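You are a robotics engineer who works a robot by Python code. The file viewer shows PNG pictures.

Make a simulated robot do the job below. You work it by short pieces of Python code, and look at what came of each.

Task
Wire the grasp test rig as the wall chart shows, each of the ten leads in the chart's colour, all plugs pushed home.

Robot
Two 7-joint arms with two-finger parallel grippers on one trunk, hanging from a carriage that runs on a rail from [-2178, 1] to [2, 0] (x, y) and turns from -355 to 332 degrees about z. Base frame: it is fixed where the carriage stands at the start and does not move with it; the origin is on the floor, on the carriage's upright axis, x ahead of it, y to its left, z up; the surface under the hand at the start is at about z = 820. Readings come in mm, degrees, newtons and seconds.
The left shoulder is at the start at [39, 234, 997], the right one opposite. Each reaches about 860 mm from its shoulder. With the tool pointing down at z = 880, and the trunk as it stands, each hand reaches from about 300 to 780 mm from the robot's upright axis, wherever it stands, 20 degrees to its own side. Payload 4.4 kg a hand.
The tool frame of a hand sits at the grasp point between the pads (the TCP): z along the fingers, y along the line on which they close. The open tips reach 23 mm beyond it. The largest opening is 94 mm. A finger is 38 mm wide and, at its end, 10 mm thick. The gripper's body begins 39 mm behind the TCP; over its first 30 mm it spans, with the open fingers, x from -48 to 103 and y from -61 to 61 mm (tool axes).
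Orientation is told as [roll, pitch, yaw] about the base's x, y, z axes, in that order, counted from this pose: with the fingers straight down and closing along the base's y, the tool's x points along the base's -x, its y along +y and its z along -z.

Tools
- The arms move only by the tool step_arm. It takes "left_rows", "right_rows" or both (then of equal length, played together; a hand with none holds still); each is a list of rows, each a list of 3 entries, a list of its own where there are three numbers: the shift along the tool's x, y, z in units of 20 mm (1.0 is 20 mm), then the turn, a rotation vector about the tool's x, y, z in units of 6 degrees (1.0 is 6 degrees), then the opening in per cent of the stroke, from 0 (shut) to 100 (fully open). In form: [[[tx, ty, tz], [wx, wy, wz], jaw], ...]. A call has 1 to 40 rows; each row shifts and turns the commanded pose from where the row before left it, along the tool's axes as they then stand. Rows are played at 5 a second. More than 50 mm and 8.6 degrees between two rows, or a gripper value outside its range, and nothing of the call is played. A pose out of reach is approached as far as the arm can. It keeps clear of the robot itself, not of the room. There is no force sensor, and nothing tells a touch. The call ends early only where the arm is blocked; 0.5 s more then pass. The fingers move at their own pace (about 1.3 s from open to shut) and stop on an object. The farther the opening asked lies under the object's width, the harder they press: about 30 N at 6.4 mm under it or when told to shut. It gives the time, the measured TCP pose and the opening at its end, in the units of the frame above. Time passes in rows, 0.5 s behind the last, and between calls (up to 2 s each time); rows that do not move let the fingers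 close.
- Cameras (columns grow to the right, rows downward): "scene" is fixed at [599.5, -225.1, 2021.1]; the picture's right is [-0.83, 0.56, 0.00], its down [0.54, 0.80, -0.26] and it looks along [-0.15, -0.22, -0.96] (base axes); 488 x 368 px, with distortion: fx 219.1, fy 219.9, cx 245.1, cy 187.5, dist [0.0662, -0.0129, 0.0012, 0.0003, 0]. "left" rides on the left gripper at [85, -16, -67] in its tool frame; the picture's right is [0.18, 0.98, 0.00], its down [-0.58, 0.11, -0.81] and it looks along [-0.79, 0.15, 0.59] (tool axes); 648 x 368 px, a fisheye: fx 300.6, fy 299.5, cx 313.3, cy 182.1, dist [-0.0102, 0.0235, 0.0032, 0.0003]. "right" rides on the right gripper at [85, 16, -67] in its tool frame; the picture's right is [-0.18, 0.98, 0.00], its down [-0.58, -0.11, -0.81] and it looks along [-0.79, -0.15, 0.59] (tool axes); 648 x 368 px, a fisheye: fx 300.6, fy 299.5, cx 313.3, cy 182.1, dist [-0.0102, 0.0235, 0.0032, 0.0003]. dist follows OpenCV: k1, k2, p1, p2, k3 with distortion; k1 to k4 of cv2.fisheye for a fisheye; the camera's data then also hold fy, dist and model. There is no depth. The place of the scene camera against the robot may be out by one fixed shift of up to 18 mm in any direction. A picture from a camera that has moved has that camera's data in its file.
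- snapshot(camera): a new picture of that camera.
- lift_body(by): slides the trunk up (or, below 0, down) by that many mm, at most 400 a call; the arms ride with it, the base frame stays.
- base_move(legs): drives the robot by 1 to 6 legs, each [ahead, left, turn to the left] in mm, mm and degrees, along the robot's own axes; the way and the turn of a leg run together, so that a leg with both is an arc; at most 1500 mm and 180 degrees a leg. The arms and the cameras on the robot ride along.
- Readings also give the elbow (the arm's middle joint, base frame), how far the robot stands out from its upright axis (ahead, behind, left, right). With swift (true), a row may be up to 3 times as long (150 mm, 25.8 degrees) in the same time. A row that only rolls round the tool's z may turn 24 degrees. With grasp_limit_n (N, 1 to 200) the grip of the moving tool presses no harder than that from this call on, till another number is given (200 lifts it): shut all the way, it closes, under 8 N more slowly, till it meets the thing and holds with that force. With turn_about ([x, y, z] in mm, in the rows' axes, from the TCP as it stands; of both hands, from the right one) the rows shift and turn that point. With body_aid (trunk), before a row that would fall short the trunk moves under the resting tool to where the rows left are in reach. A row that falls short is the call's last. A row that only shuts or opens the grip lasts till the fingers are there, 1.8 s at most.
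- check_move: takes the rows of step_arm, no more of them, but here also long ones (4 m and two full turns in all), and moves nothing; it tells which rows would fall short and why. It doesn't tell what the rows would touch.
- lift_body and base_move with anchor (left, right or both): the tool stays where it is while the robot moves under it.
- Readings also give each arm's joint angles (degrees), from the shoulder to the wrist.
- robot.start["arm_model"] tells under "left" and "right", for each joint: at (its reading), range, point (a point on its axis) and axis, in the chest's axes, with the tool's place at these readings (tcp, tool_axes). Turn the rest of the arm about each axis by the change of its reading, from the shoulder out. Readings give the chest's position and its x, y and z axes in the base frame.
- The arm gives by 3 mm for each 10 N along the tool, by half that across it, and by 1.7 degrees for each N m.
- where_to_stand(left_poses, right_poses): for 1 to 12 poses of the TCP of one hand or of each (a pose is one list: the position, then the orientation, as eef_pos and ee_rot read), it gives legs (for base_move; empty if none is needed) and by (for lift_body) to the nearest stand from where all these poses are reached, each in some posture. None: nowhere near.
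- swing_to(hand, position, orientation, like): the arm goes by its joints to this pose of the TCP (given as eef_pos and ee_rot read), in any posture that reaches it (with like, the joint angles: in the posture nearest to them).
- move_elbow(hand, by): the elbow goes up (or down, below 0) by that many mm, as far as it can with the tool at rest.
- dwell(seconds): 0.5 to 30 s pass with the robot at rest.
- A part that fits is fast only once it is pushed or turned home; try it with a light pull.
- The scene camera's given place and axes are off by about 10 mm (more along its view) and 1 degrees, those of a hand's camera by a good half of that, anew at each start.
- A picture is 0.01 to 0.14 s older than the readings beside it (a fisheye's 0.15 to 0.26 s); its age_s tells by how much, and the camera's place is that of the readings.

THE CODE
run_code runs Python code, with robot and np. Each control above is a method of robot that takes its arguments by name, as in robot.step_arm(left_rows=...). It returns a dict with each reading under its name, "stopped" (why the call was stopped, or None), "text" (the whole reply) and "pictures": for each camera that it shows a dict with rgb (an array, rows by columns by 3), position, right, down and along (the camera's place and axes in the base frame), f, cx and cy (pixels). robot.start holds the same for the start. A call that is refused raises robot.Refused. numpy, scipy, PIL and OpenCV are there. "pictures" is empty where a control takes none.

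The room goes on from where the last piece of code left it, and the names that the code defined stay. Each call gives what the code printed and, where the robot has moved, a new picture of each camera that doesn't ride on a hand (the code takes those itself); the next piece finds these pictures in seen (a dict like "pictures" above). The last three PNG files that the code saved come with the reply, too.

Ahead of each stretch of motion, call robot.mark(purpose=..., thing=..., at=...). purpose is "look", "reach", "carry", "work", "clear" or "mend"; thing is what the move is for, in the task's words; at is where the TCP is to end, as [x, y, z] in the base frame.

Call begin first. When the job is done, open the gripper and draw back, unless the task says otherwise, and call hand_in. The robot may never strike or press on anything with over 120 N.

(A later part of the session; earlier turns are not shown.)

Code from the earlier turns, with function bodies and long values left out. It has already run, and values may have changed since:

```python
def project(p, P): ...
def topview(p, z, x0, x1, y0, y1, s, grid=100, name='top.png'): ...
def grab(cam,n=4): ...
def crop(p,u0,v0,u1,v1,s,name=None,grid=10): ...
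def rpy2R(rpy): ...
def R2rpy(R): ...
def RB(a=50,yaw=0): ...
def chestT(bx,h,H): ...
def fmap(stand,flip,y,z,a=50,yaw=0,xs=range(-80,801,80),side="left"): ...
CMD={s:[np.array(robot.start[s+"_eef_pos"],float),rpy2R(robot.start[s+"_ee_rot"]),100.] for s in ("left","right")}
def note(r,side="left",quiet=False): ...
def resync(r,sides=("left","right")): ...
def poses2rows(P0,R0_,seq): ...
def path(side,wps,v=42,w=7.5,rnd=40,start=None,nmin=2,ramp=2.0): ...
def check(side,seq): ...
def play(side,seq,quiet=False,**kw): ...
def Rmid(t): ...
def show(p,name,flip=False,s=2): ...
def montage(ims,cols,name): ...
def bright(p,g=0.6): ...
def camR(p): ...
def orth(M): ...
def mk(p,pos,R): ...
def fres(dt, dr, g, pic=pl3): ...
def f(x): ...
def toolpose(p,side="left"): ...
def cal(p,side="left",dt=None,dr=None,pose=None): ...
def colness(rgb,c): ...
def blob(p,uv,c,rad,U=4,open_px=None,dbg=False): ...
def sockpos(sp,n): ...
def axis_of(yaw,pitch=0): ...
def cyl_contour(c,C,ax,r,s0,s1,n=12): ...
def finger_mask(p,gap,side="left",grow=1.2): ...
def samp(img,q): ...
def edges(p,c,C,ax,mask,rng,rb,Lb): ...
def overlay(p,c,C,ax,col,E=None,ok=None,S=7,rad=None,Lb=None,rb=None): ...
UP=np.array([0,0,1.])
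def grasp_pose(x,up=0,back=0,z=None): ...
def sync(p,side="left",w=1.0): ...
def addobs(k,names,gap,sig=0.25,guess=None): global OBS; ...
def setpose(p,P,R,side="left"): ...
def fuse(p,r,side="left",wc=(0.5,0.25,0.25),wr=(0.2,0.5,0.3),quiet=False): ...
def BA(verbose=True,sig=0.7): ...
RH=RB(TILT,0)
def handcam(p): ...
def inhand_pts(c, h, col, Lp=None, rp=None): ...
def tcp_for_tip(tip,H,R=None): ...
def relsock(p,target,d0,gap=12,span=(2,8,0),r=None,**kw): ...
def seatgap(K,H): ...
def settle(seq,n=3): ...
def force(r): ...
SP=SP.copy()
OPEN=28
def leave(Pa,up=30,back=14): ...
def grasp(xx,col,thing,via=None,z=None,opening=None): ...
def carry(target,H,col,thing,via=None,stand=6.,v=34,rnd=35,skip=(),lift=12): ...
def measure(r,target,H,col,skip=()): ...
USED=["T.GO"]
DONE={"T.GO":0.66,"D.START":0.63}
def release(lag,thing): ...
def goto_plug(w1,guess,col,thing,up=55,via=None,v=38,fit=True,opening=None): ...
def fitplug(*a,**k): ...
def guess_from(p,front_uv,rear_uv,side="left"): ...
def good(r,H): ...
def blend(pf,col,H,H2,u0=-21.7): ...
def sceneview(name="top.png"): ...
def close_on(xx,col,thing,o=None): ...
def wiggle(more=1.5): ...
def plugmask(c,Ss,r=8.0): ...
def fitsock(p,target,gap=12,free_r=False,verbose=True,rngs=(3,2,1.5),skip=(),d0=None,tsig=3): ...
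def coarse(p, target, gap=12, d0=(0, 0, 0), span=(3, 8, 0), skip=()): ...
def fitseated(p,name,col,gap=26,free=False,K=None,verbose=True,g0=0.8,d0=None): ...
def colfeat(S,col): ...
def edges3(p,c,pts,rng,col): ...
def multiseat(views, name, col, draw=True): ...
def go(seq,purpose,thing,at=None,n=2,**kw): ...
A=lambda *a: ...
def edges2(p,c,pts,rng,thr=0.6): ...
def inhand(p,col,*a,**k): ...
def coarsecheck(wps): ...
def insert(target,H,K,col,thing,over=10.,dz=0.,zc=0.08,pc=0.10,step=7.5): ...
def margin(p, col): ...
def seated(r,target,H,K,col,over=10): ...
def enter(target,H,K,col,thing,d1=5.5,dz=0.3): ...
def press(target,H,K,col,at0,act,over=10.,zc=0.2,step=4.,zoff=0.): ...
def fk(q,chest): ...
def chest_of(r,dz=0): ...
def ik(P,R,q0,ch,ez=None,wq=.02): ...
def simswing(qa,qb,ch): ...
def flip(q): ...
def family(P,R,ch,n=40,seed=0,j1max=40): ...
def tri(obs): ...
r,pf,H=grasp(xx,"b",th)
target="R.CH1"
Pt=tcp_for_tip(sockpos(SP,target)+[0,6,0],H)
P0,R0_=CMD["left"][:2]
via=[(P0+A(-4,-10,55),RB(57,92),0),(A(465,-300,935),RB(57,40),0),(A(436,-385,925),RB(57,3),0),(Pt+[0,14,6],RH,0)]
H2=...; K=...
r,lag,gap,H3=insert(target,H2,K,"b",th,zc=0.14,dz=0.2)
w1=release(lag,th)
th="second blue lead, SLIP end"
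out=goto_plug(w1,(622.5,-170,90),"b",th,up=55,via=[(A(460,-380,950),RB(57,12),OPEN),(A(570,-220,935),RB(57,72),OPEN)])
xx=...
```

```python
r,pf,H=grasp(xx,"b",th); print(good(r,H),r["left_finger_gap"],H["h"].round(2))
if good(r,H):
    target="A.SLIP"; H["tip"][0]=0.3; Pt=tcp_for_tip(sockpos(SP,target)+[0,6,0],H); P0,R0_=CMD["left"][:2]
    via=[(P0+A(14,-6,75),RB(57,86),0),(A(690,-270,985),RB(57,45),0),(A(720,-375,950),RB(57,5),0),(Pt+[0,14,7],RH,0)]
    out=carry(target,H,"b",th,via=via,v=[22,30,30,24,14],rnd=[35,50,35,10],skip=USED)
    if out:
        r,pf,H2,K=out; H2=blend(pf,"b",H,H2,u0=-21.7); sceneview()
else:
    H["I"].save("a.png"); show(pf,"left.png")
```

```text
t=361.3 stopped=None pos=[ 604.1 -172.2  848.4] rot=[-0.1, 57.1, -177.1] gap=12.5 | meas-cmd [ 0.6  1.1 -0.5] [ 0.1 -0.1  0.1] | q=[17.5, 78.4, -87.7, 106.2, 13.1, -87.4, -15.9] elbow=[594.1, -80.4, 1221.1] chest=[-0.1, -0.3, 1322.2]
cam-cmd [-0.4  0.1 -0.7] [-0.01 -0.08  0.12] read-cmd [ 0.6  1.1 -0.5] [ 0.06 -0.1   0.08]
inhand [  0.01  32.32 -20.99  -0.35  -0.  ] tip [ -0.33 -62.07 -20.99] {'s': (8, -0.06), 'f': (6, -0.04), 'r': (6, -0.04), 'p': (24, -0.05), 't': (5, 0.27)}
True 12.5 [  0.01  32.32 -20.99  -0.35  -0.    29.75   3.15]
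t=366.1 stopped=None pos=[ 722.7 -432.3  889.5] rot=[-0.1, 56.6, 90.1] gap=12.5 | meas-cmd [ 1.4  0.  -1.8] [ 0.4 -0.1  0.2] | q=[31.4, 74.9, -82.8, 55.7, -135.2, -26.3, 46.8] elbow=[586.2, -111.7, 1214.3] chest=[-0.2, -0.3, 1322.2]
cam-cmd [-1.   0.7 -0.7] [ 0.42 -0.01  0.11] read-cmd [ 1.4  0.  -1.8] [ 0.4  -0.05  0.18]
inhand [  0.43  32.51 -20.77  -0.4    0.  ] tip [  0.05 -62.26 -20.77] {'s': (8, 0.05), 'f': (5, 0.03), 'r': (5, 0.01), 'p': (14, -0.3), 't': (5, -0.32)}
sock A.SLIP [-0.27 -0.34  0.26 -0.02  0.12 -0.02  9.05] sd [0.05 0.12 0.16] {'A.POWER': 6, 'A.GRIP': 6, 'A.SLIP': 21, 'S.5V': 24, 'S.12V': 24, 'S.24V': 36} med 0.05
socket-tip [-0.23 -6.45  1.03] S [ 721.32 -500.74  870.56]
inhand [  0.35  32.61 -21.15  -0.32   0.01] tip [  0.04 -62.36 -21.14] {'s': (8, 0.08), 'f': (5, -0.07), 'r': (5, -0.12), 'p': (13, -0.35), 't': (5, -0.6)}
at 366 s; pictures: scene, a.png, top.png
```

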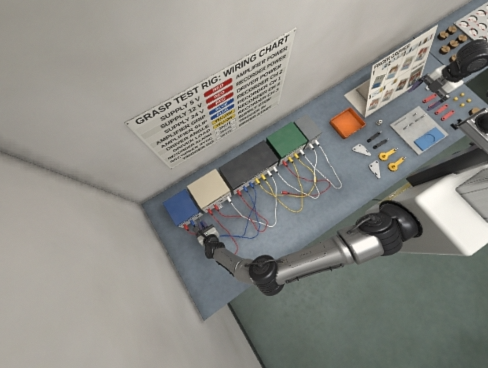

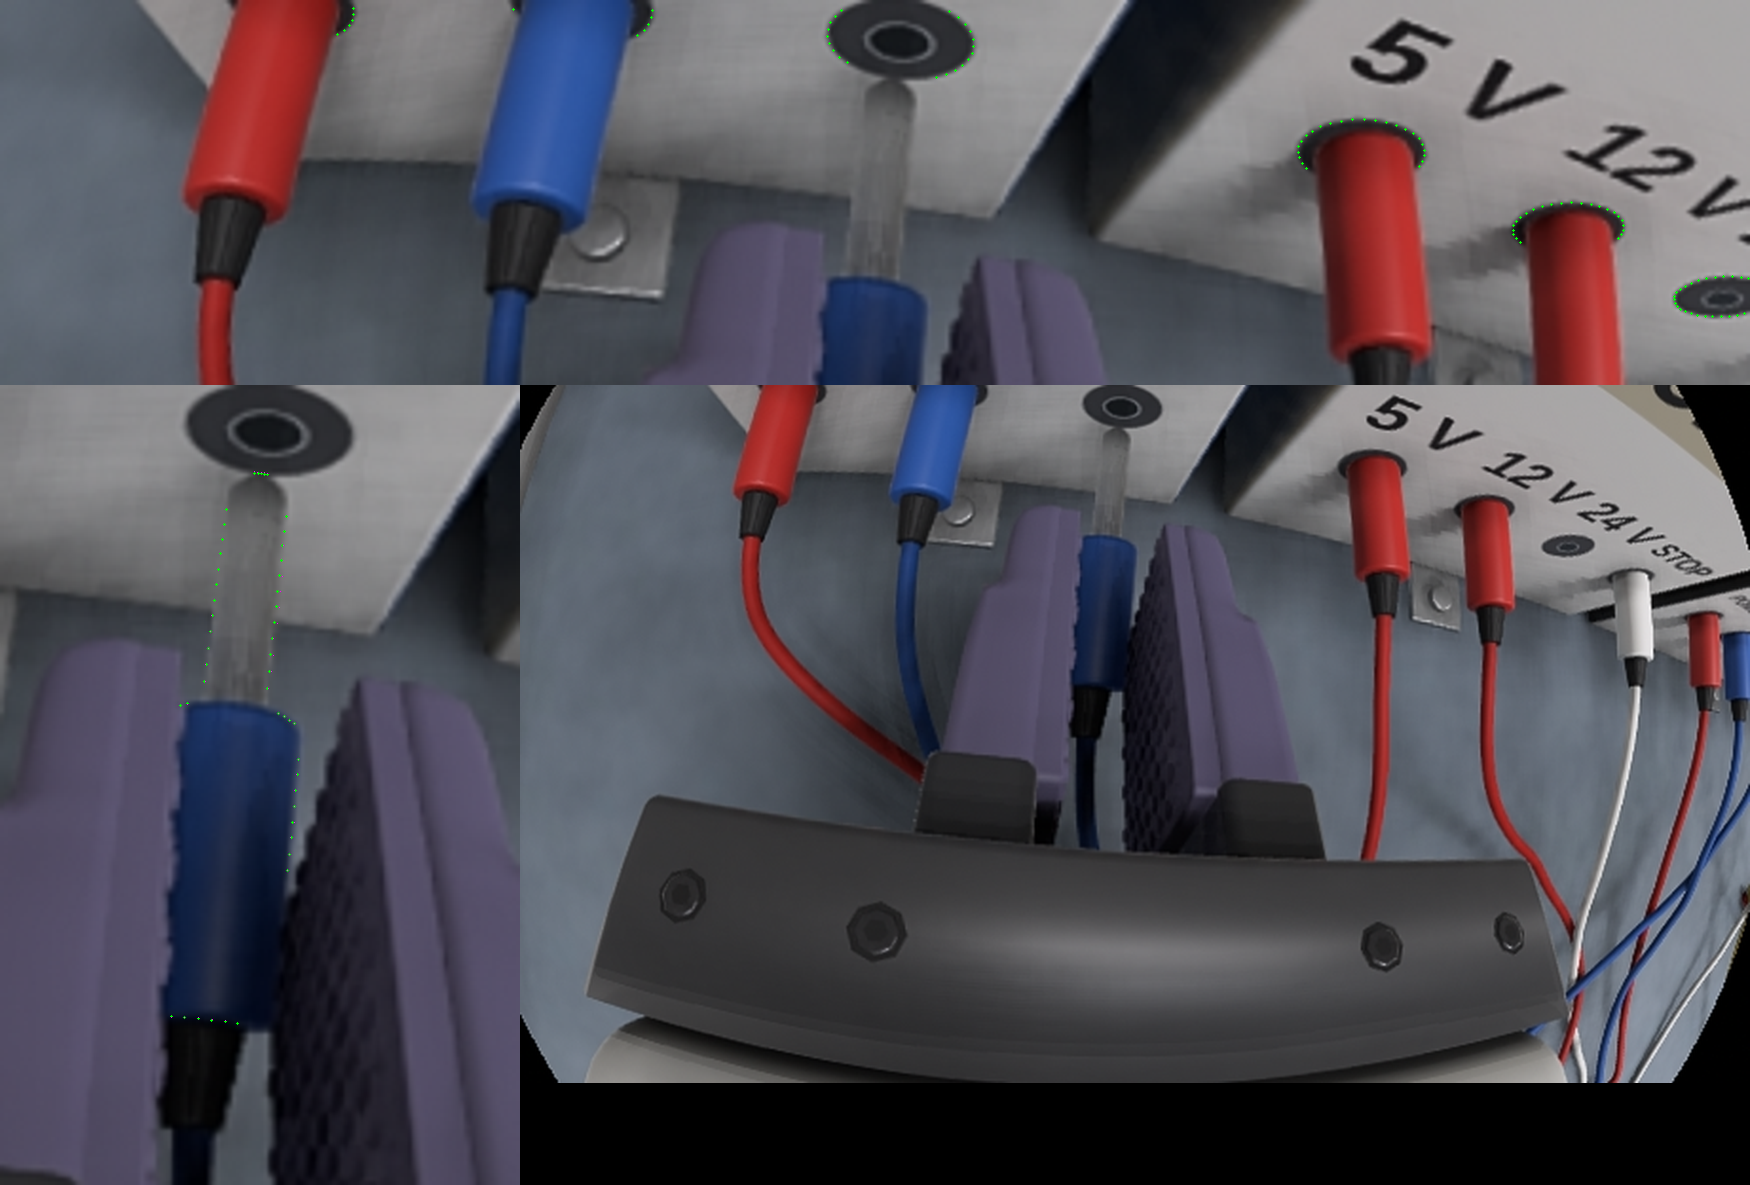

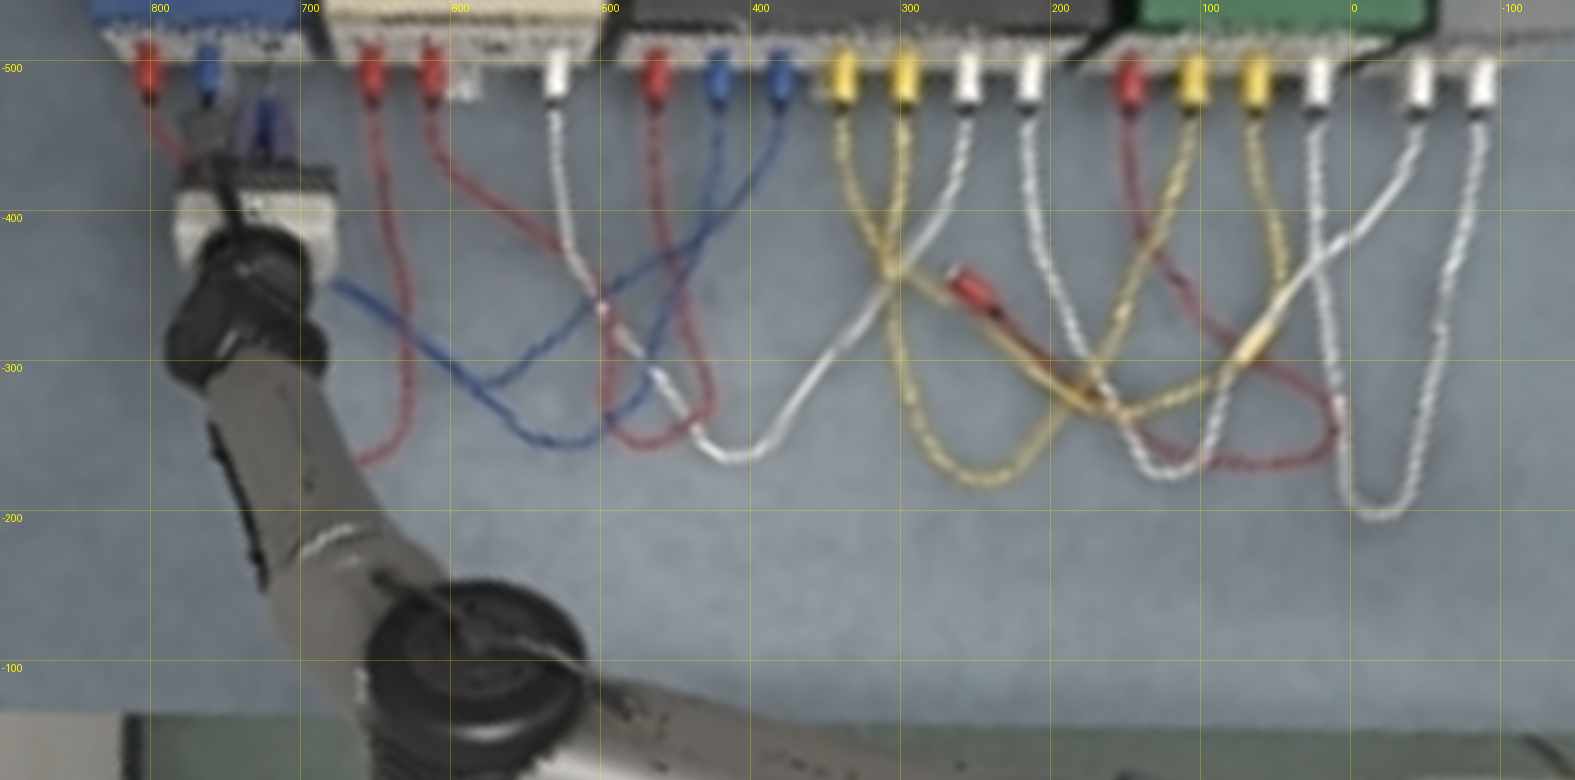

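```python
H2["tip"][0]=-0.25
out=insert(target,H2,K,"b",th,zc=0.14,dz=0.2)
if out: r,lag,gap,H3=out
```

```text
t=368.6 stopped=None pos=[ 721.5 -468.2  890.6] rot=[-0.3, 57.0, 89.5] gap=12.5 | meas-cmd [-0.1  9.9 -2.7] [ 1.  -0.2 -0.2] | q=[38.9, 70.1, -87.5, 48.0, -143.1, -27.0, 55.3] elbow=[572.6, -143.1, 1200.0] chest=[-1.5, 1.6, 1321.2]
sock A.SLIP [ -0.55 -10.4    1.77   0.     0.13   0.05   9.05] sd [0.09 0.06 0.13] {'A.POWER': 24, 'A.GRIP': 24, 'A.SLIP': 10, 'S.5V': 24, 'S.12V': 24, 'S.24V': 36} med 0.05
inhand [  0.32  32.28 -19.83   0.04] front edge, ring margin px [79.1  2.4]
trunk [0.143 0.025 0.017] hand minus command [ 0.28 10.06 -1.5 ] FACE minus socket [0.75 0.41 1.37]
hand z moved -0.1
at 369 s; pictures: scene, a.png
```

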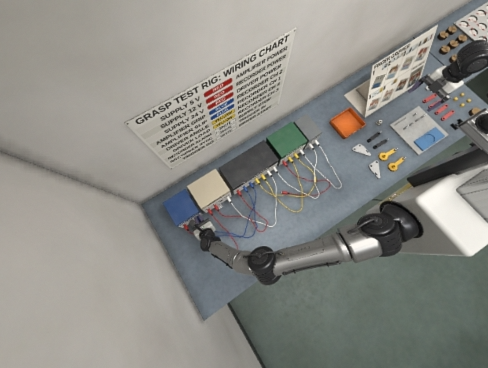

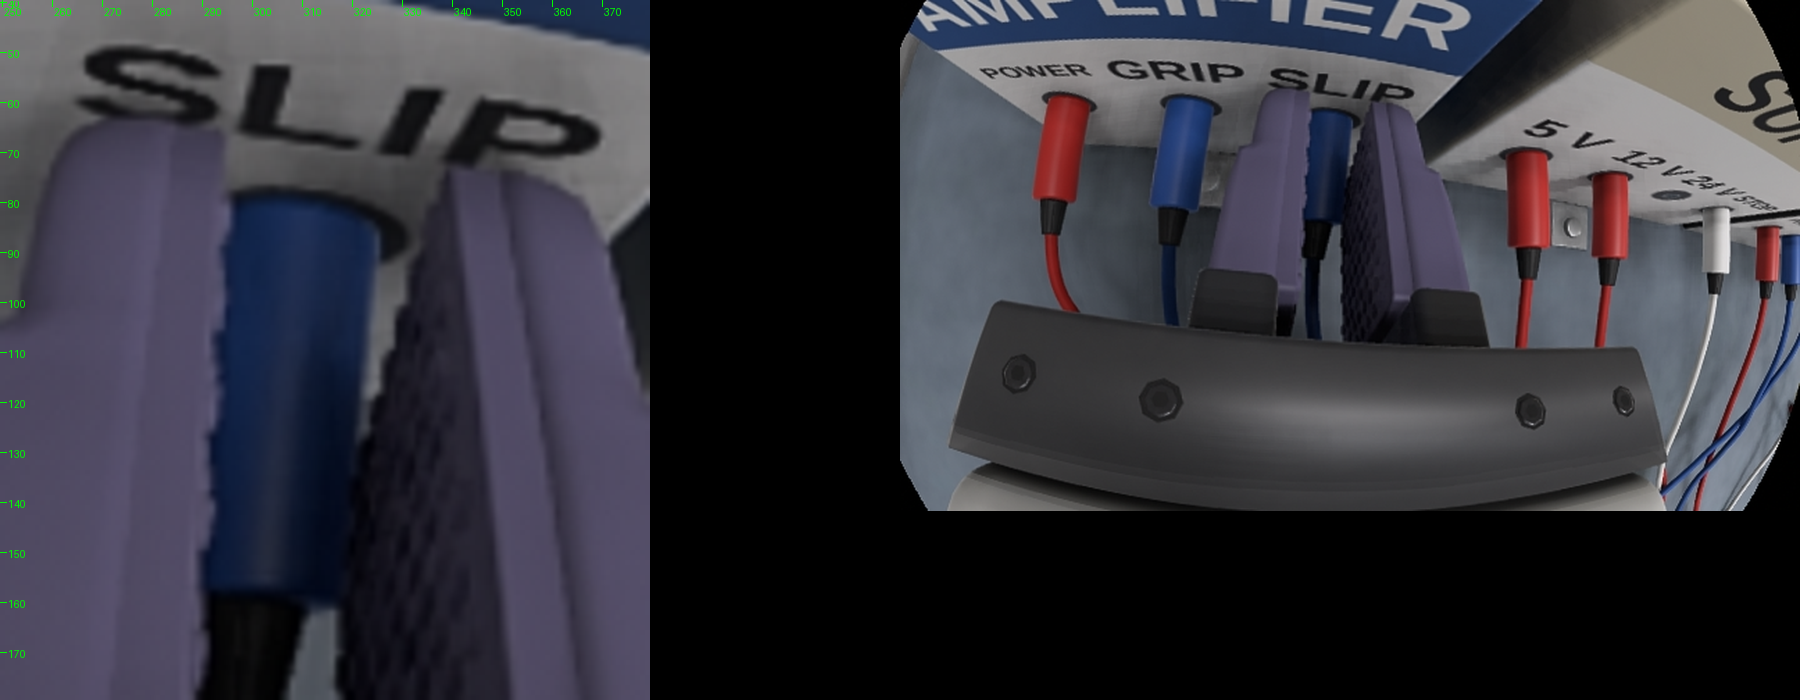

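```python
USED.append(target); DONE[target]=gap[1]
w1=release(lag,th); th="red lead, 24 V end"
out=goto_plug(w1,(254,-350,47),"r",th,up=62,via=[(A(660,-390,960),RB(57,12),OPEN),(A(330,-345,950),RB(57,42),OPEN)])
if out:
    r,plf,xx,pr=out; print(xx); topview(cal(plf),826,170,350,-420,-260,8,grid=10,name="top.png")
```

```text
t=374.0 stopped=None pos=[ 241.8 -337.   909.8] rot=[0.0, 57.2, 136.9] gap=26.5 | meas-cmd [ 0.7  1.  -1.1] [-0.1 -0.1 -0.1] | q=[17.0, 40.3, -72.0, 123.0, -24.7, -115.1, -70.8] elbow=[451.0, -143.5, 1033.6] chest=[-1.7, -0.8, 1319.9]
cam-cmd [0.4 0.9 0.1] [-0.27 -0.21 -0.12] read-cmd [ 0.7  1.  -1.1] [-0.14 -0.15 -0.1 ]
plug r [ 253.44 -352.24   47.74    6.83   29.35] n [24, 6, 5] med res px 0.17
[ 253.44124686 -352.2422544    47.73719818    6.83474209   29.34610129]
at 374 s; pictures: scene, right.png, a.png, top.png
```

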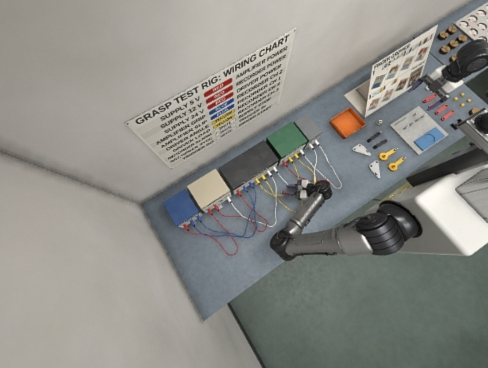

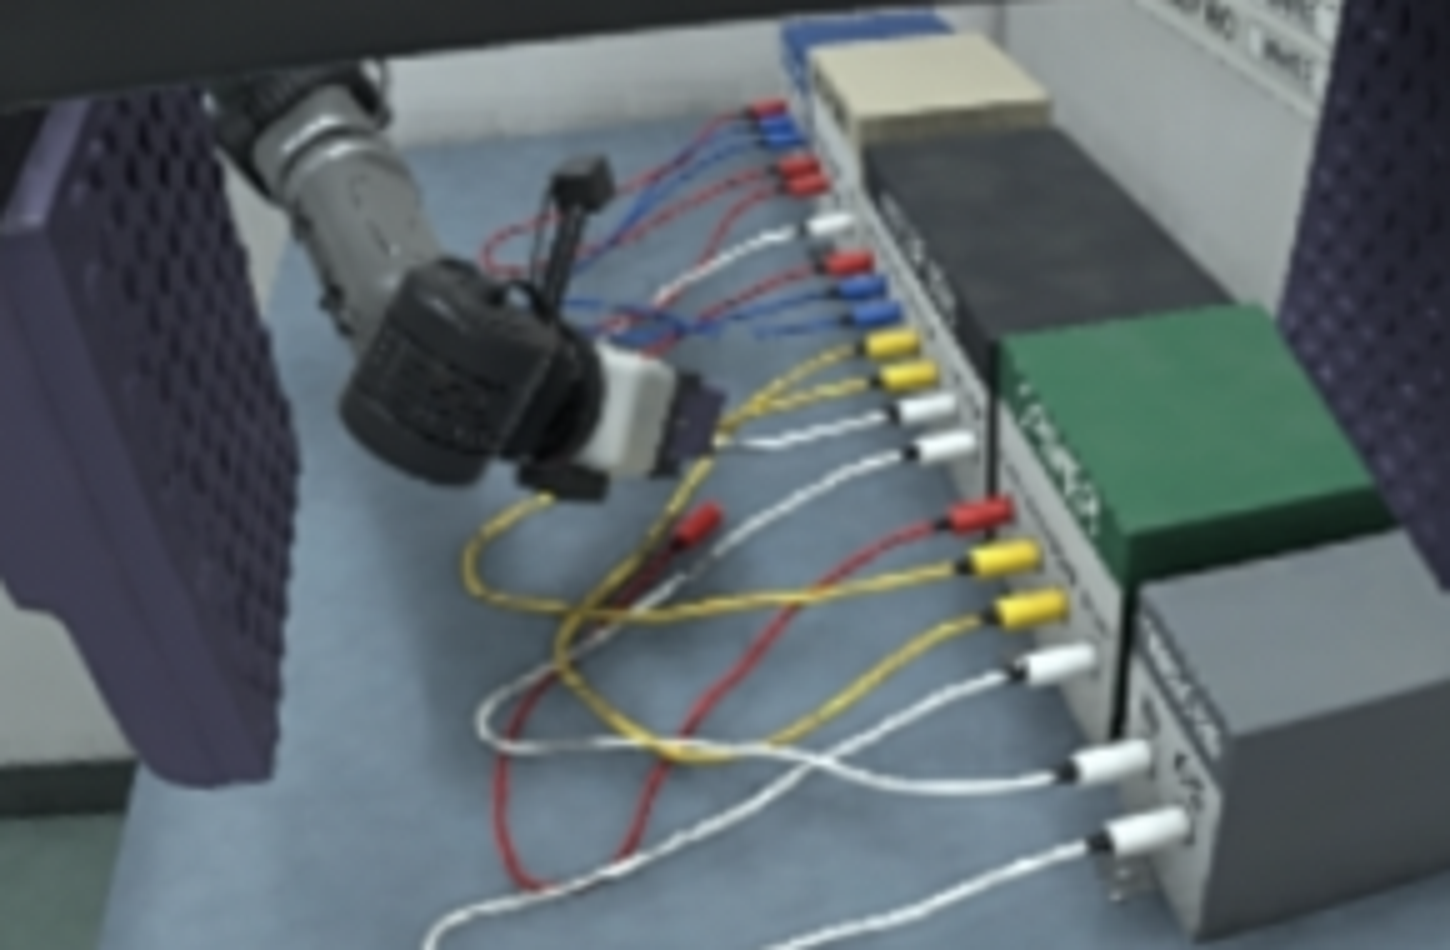

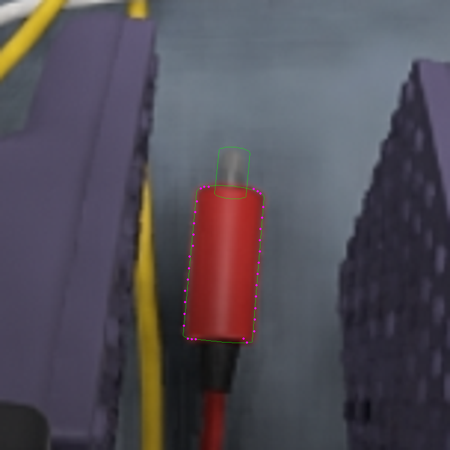

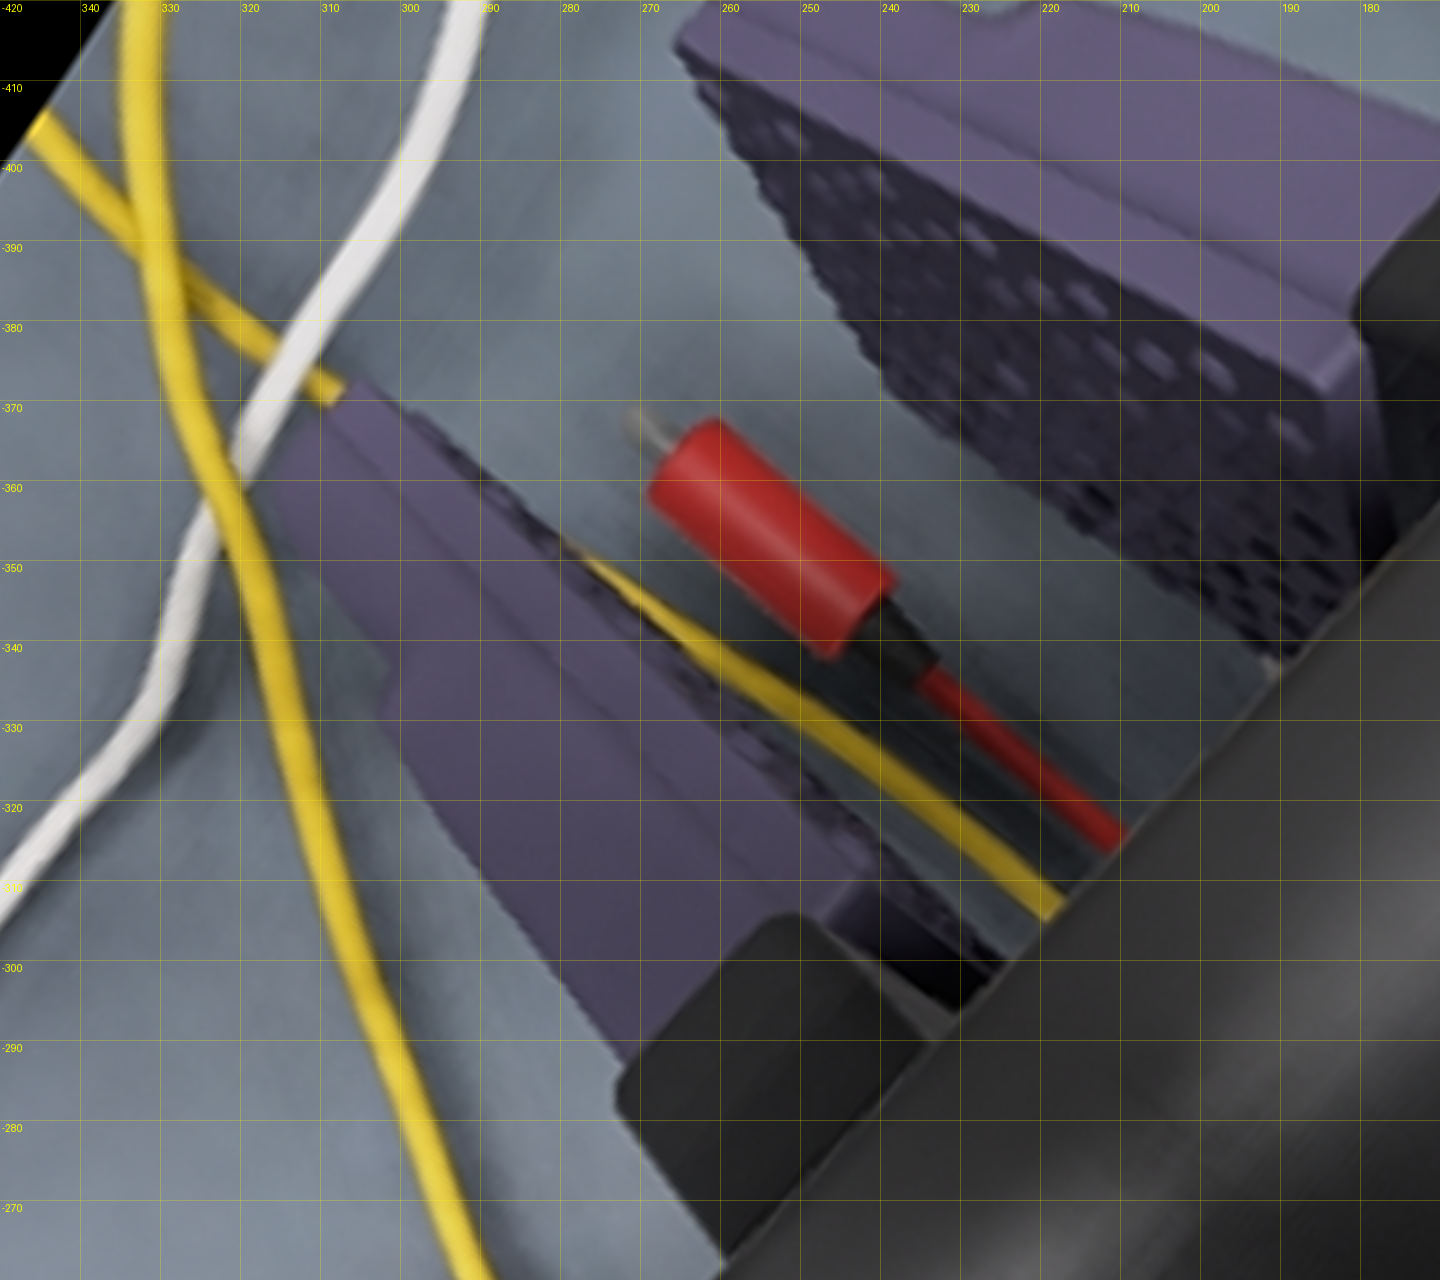

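```python
pr=grab("right",6); pc=cal(plf)
I=crop(pr,310,110,400,160,18,grid=0); I.save("right.png"); show(plf,"left.png")
f=axis_of(xx[2]); l=np.cross(UP,f); C=A(xx[0],xx[1],827.2)
print("f",f.round(3),"left",l.round(3),"cam",np.array(pc["position"]).round(1))
print("plug in right cam",project(pr,C), project(pr,C-f*26), project(pr,C+f*15))
# yellow cable points seen from the left camera, on rays
pts=[(309,-371),(278,-351),(260,-338),(240,-324),(219,-307)]
o=np.array(pc["position"])
for x,y in pts:
    Q=A(x,y,826)
    row=[]
    for z in (822.5,830,838,846):
        P=o+(Q-o)*(z-o[2])/(826-o[2]); row.append((z,np.round([(P-C)@f,(P-C)@l],1).tolist(),np.round(project(pr,P),1).tolist()))
    print(row)
```

```text
f [ 0.74  -0.673  0.   ] left [ 0.673  0.74  -0.   ] cam [ 240.  -321.1 1001.2]
plug in right cam [[339.13512599 128.52045794]] [[344.7850769  123.67003543]] [[335.98164386 131.23338933]]
[(822.5, [55.4, 23.7], [[334.6, 139.0]]), (830, [51.8, 23.3], [[335.4, 140.5]]), (838, [47.9, 22.8], [[336.2, 142.2]]), (846, [44.1, 22.4], [[337.1, 143.9]])]
[(822.5, [18.3, 17.5], [[340.3, 132.1]]), (830, [16.2, 17.4], [[340.9, 134.0]]), (838, [14.0, 17.2], [[341.6, 136.0]]), (846, [11.8, 17.0], [[342.3, 138.0]])]
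[(822.5, [-4.2, 15.0], [[344.3, 127.9]]), (830, [-5.3, 14.9], [[344.8, 129.9]]), (838, [-6.5, 14.9], [[345.3, 132.1]]), (846, [-7.7, 14.8], [[345.9, 134.3]])]
[(822.5, [-28.9, 11.8], [[348.8, 123.0]]), (830, [-29.0, 11.9], [[349.1, 125.2]]), (838, [-29.1, 12.0], [[349.5, 127.7]]), (846, [-29.2, 12.1], [[349.9, 130.1]])]
[(822.5, [-56.4, 10.2], [[354.6, 117.5]]), (830, [-55.3, 10.4], [[354.7, 120.0]]), (838, [-54.2, 10.6], [[354.9, 122.7]]), (846, [-53.1, 10.7], [[355.0, 125.5]])]
at 374 s; pictures: right.png, left.png
```

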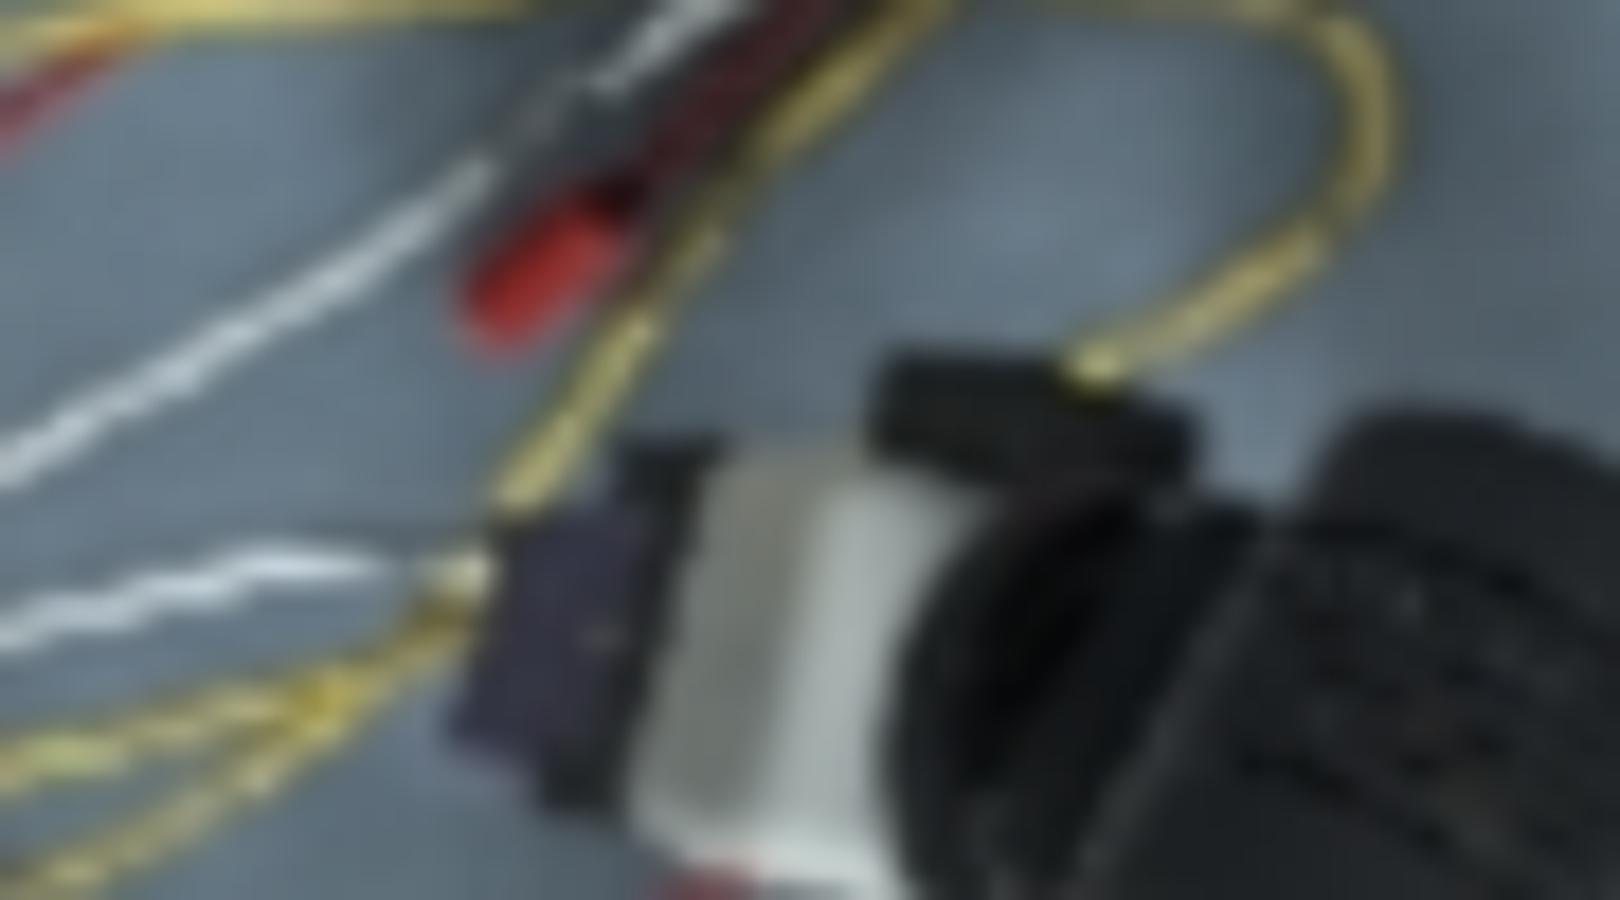

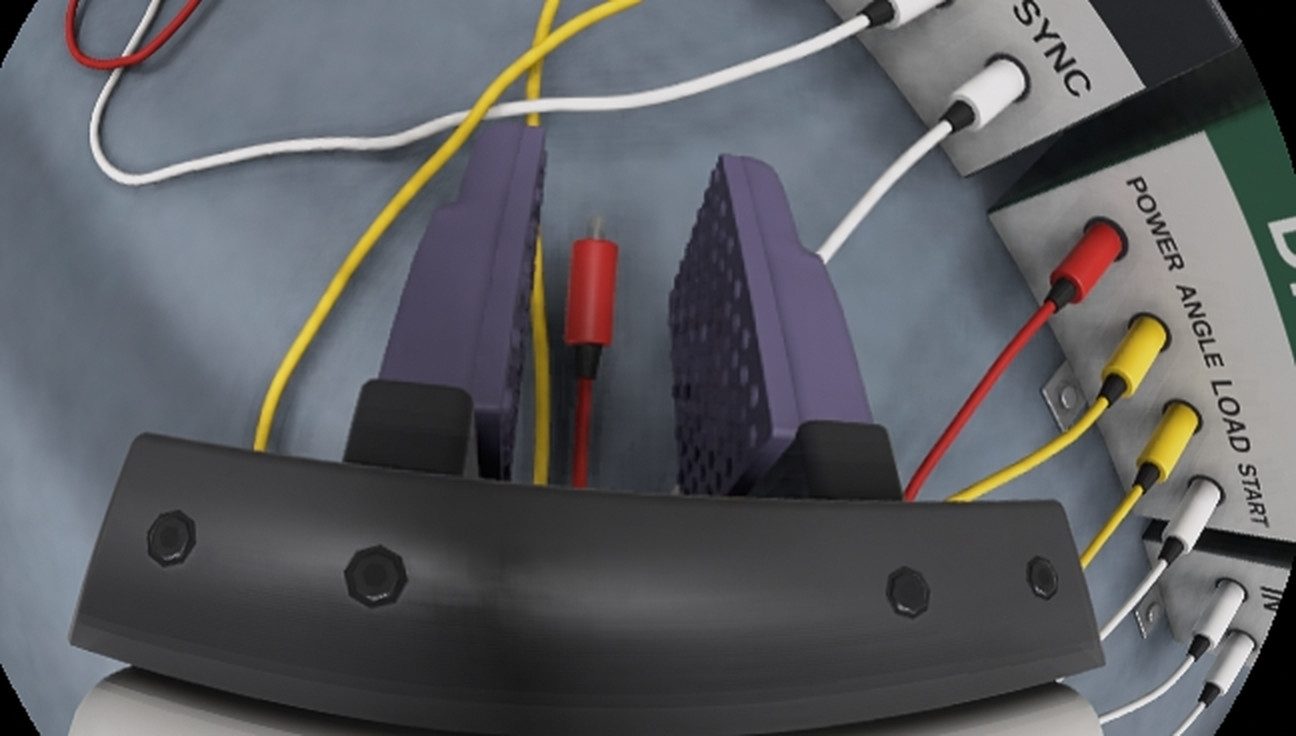

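```python
Pg,Rg=grasp_pose(xx)
Pn=Pg+f*39-l*4+UP*4.5
s1=path("left",[(Pn+UP*30-f*6,Rg,6),(Pn,Rg,6)],v=[20,14],ramp=1.5,rnd=12)
Po=Pn+l*4
s2=[(Po,Rg,34)]
s3=path("left",[(Pg+f*10+UP*1,Rg,34),(Pg,Rg,34)],v=12,ramp=1.2,rnd=5,start=(Po,Rg,34))
seq=s1+[(Pn,Rg,6),(Pn,Rg,34)]+s2+s3
r=go(seq,"reach",th,n=2)
if r:
    pl=grab("left",4); plf=fuse(pl,r); show(pl,"left.png"); print(force(r))
    pr=grab("right",3); crop(pr,290,90,410,170,12,grid=0).rotate(180).save("right.png")
```

```text
t=377.7 stopped=None pos=[ 240.1 -341.1  847.7] rot=[0.0, 56.9, 137.7] gap=32.2 | meas-cmd [-0.3 -0.7 -1.2] [ 0.1  0.1 -0. ] | q=[14.6, 37.2, -72.4, 111.8, -25.7, -108.0, -65.7] elbow=[434.6, -130.8, 1019.1] chest=[-1.7, -0.7, 1319.9]
cam-cmd [-0.2 -0.5  0.2] [ 0.   -0.04  0.08] read-cmd [-0.3 -0.7 -1.2] [ 0.07  0.07 -0.04]
[ 0.006 -0.    -0.   ]
at 378 s; pictures: scene, left.png, right.png
```

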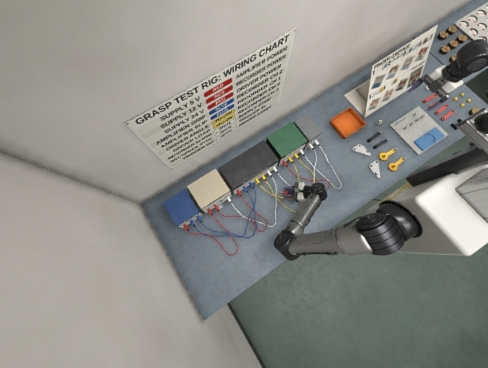

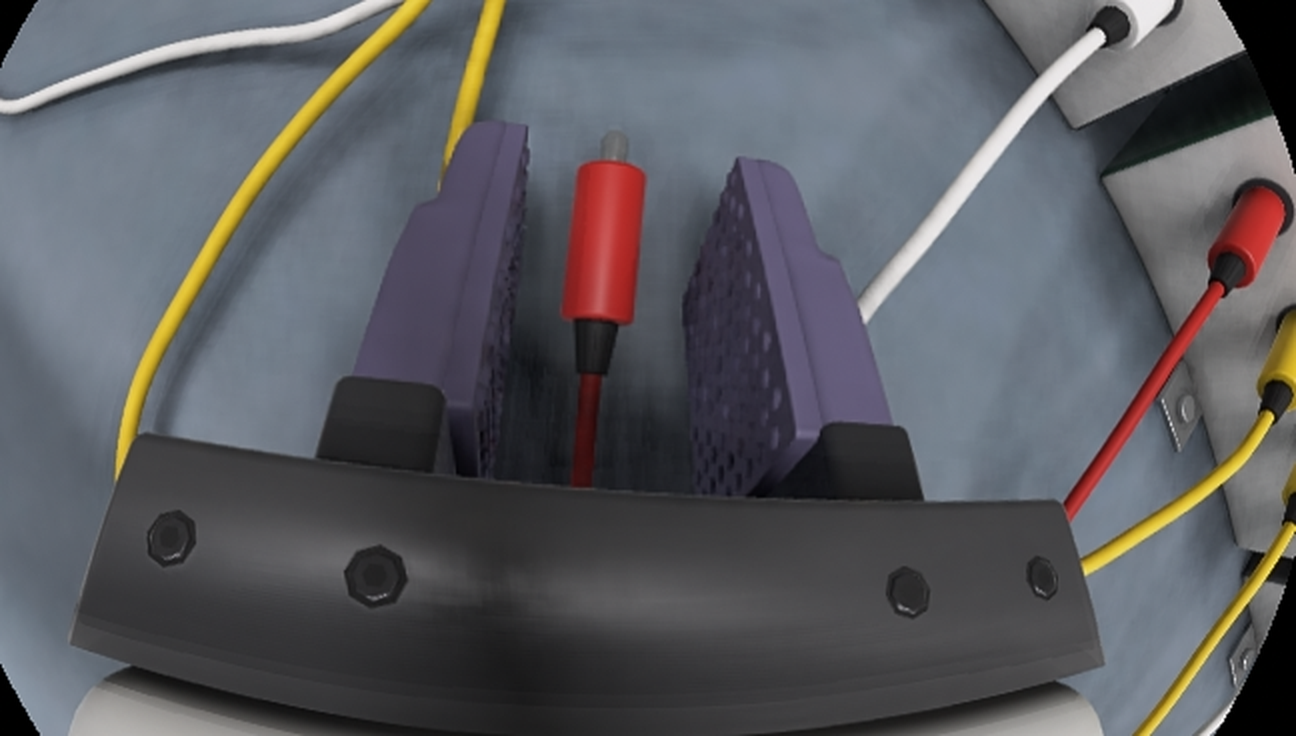

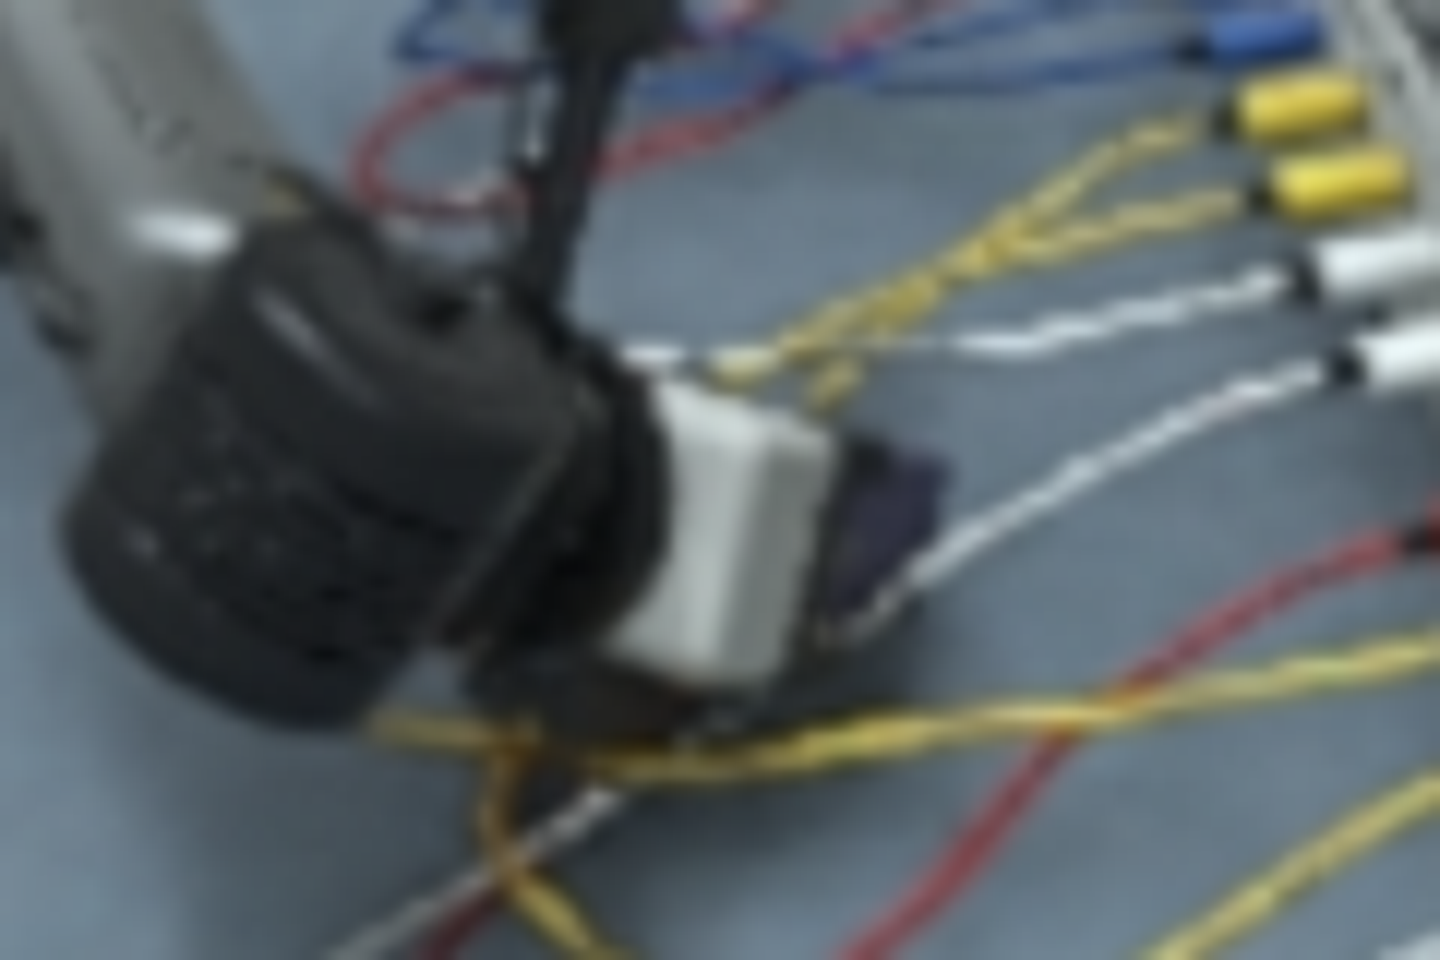

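```python
x2,I=fitplug(plf,xx[:2],xx[2],"r",r["left_finger_gap"],rngs=(3,2,1.5))
if np.linalg.norm(x2[:2]-xx[:2])<3: xx=x2
r,pf,H=close_on(xx,"r",th); print(good(r,H),r["left_finger_gap"],H["h"].round(2)); H["I"].save("a.png"); show(pf,"left.png")
```

```text
plug r [ 253.75 -351.86   47.88    6.77   29.48] n [24, 6, 5] med res px 0.09
t=379.0 stopped=None pos=[ 239.9 -339.1  848.6] rot=[-0.2, 56.9, 137.7] gap=11.9 | meas-cmd [-0.8  1.  -0.3] [ 0.1  0.  -0. ] | q=[14.5, 37.3, -72.4, 111.9, -25.7, -108.0, -65.6] elbow=[436.2, -133.2, 1018.6] chest=[-1.7, -0.7, 1319.9]
cam-cmd [ 0.3  0.4 -0.1] [ 0.15  0.03 -0.05] read-cmd [-0.8  1.  -0.3] [ 0.15  0.   -0.02]
inhand [  0.02  32.7  -20.89   0.06  -0.  ] tip [  0.05 -41.9  -20.89] {'s': (8, -0.11), 'f': (6, -0.01), 'r': (6, -0.07), 'p': (7, 0.25), 't': (5, 0.21)}
True 11.9 [  0.02  32.7  -20.89   0.06  -0.     9.2    2.64]
at 379 s; pictures: scene, a.png, left.png
```

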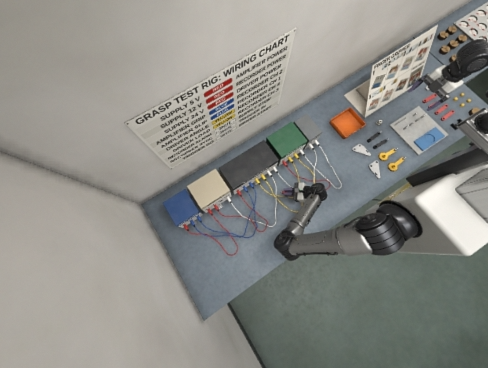

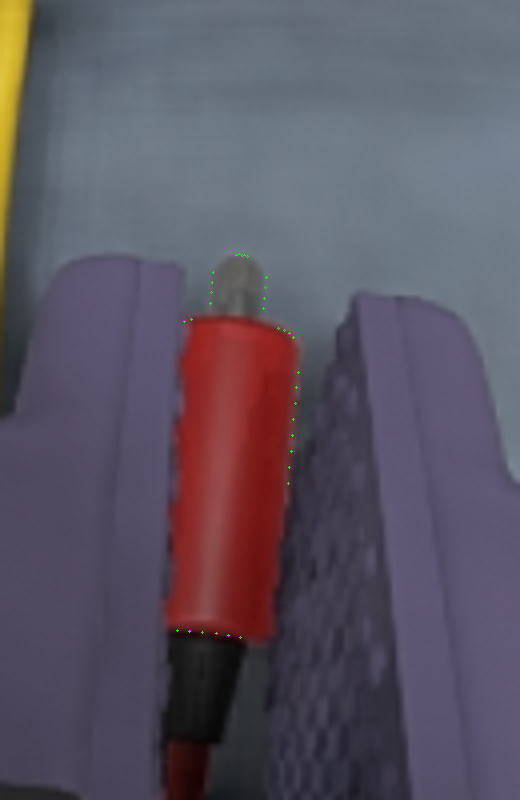

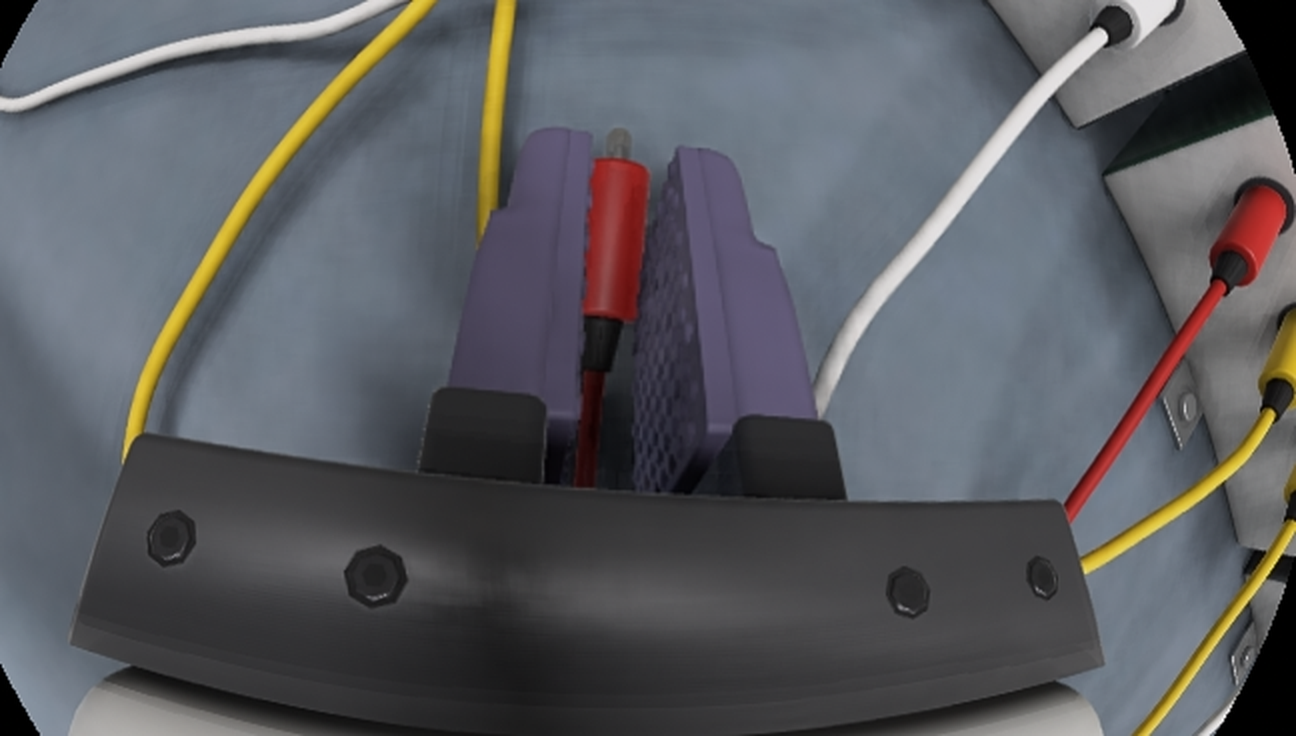

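```python
target="S.24V"; Pt=tcp_for_tip(sockpos(SP,target)+[0,6,0],H); P0,R0_=CMD["left"][:2]
via=[(P0+A(8,-6,78),RB(57,38),0),(A(400,-372,950),RB(57,32),0),(A(560,-405,938),RB(57,6),0),(Pt+[0,14,7],RH,0)]
out=carry(target,H,"r",th,via=via,v=[18,24,22,18,12],rnd=[30,50,30,10],skip=USED)
if out:
    r,pf,H2,K=out; H2=blend(pf,"r",H,H2,u0=-21.7); sceneview()
    pr=grab("right",3); crop(pr,190,40,480,230,5,grid=0).rotate(180).save("right.png")
```

```text
t=384.3 stopped=None pos=[ 576.2 -451.6  891. ] rot=[0.5, 57.1, 90.8] gap=12.4 | meas-cmd [-0.3  0.9 -0.2] [-0.1  0.3  0.4] | q=[15.3, 76.5, -61.0, 85.7, -64.3, -14.9, -32.3] elbow=[591.3, -90.0, 1212.3] chest=[-1.7, -0.8, 1319.9]
cam-cmd [ 0.2  0.7 -0.1] [-0.1   0.32  0.4 ] read-cmd [-0.3  0.9 -0.2] [-0.1   0.27  0.38]
inhand [  0.48  32.86 -20.83  -0.19  -0.  ] tip [  0.37 -42.06 -20.83] {'s': (7, 0.07), 'f': (6, -0.04), 'r': (6, -0.02), 't': (1, 0.11)}
sock S.24V [-0.19 -0.1  -0.25  0.01  0.04 -0.02  9.06] sd [0.04 0.05 0.09] {'A.SLIP': 24, 'S.5V': 24, 'S.12V': 24, 'S.24V': 29, 'S.STOP': 24, 'R.POWER': 24, 'R.CH1': 25} med 0.06
socket-tip [-0.62 -6.31 -0.3 ] S [ 576.4  -500.5   870.05]
inhand [  0.42  32.94 -21.14  -0.15   0.01] tip [  0.33 -42.14 -21.13] {'s': (7, 0.08), 'f': (6, -0.14), 'r': (6, -0.15), 't': (1, -0.02)}
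at 384 s; pictures: scene, a.png, top.png, right.png
```

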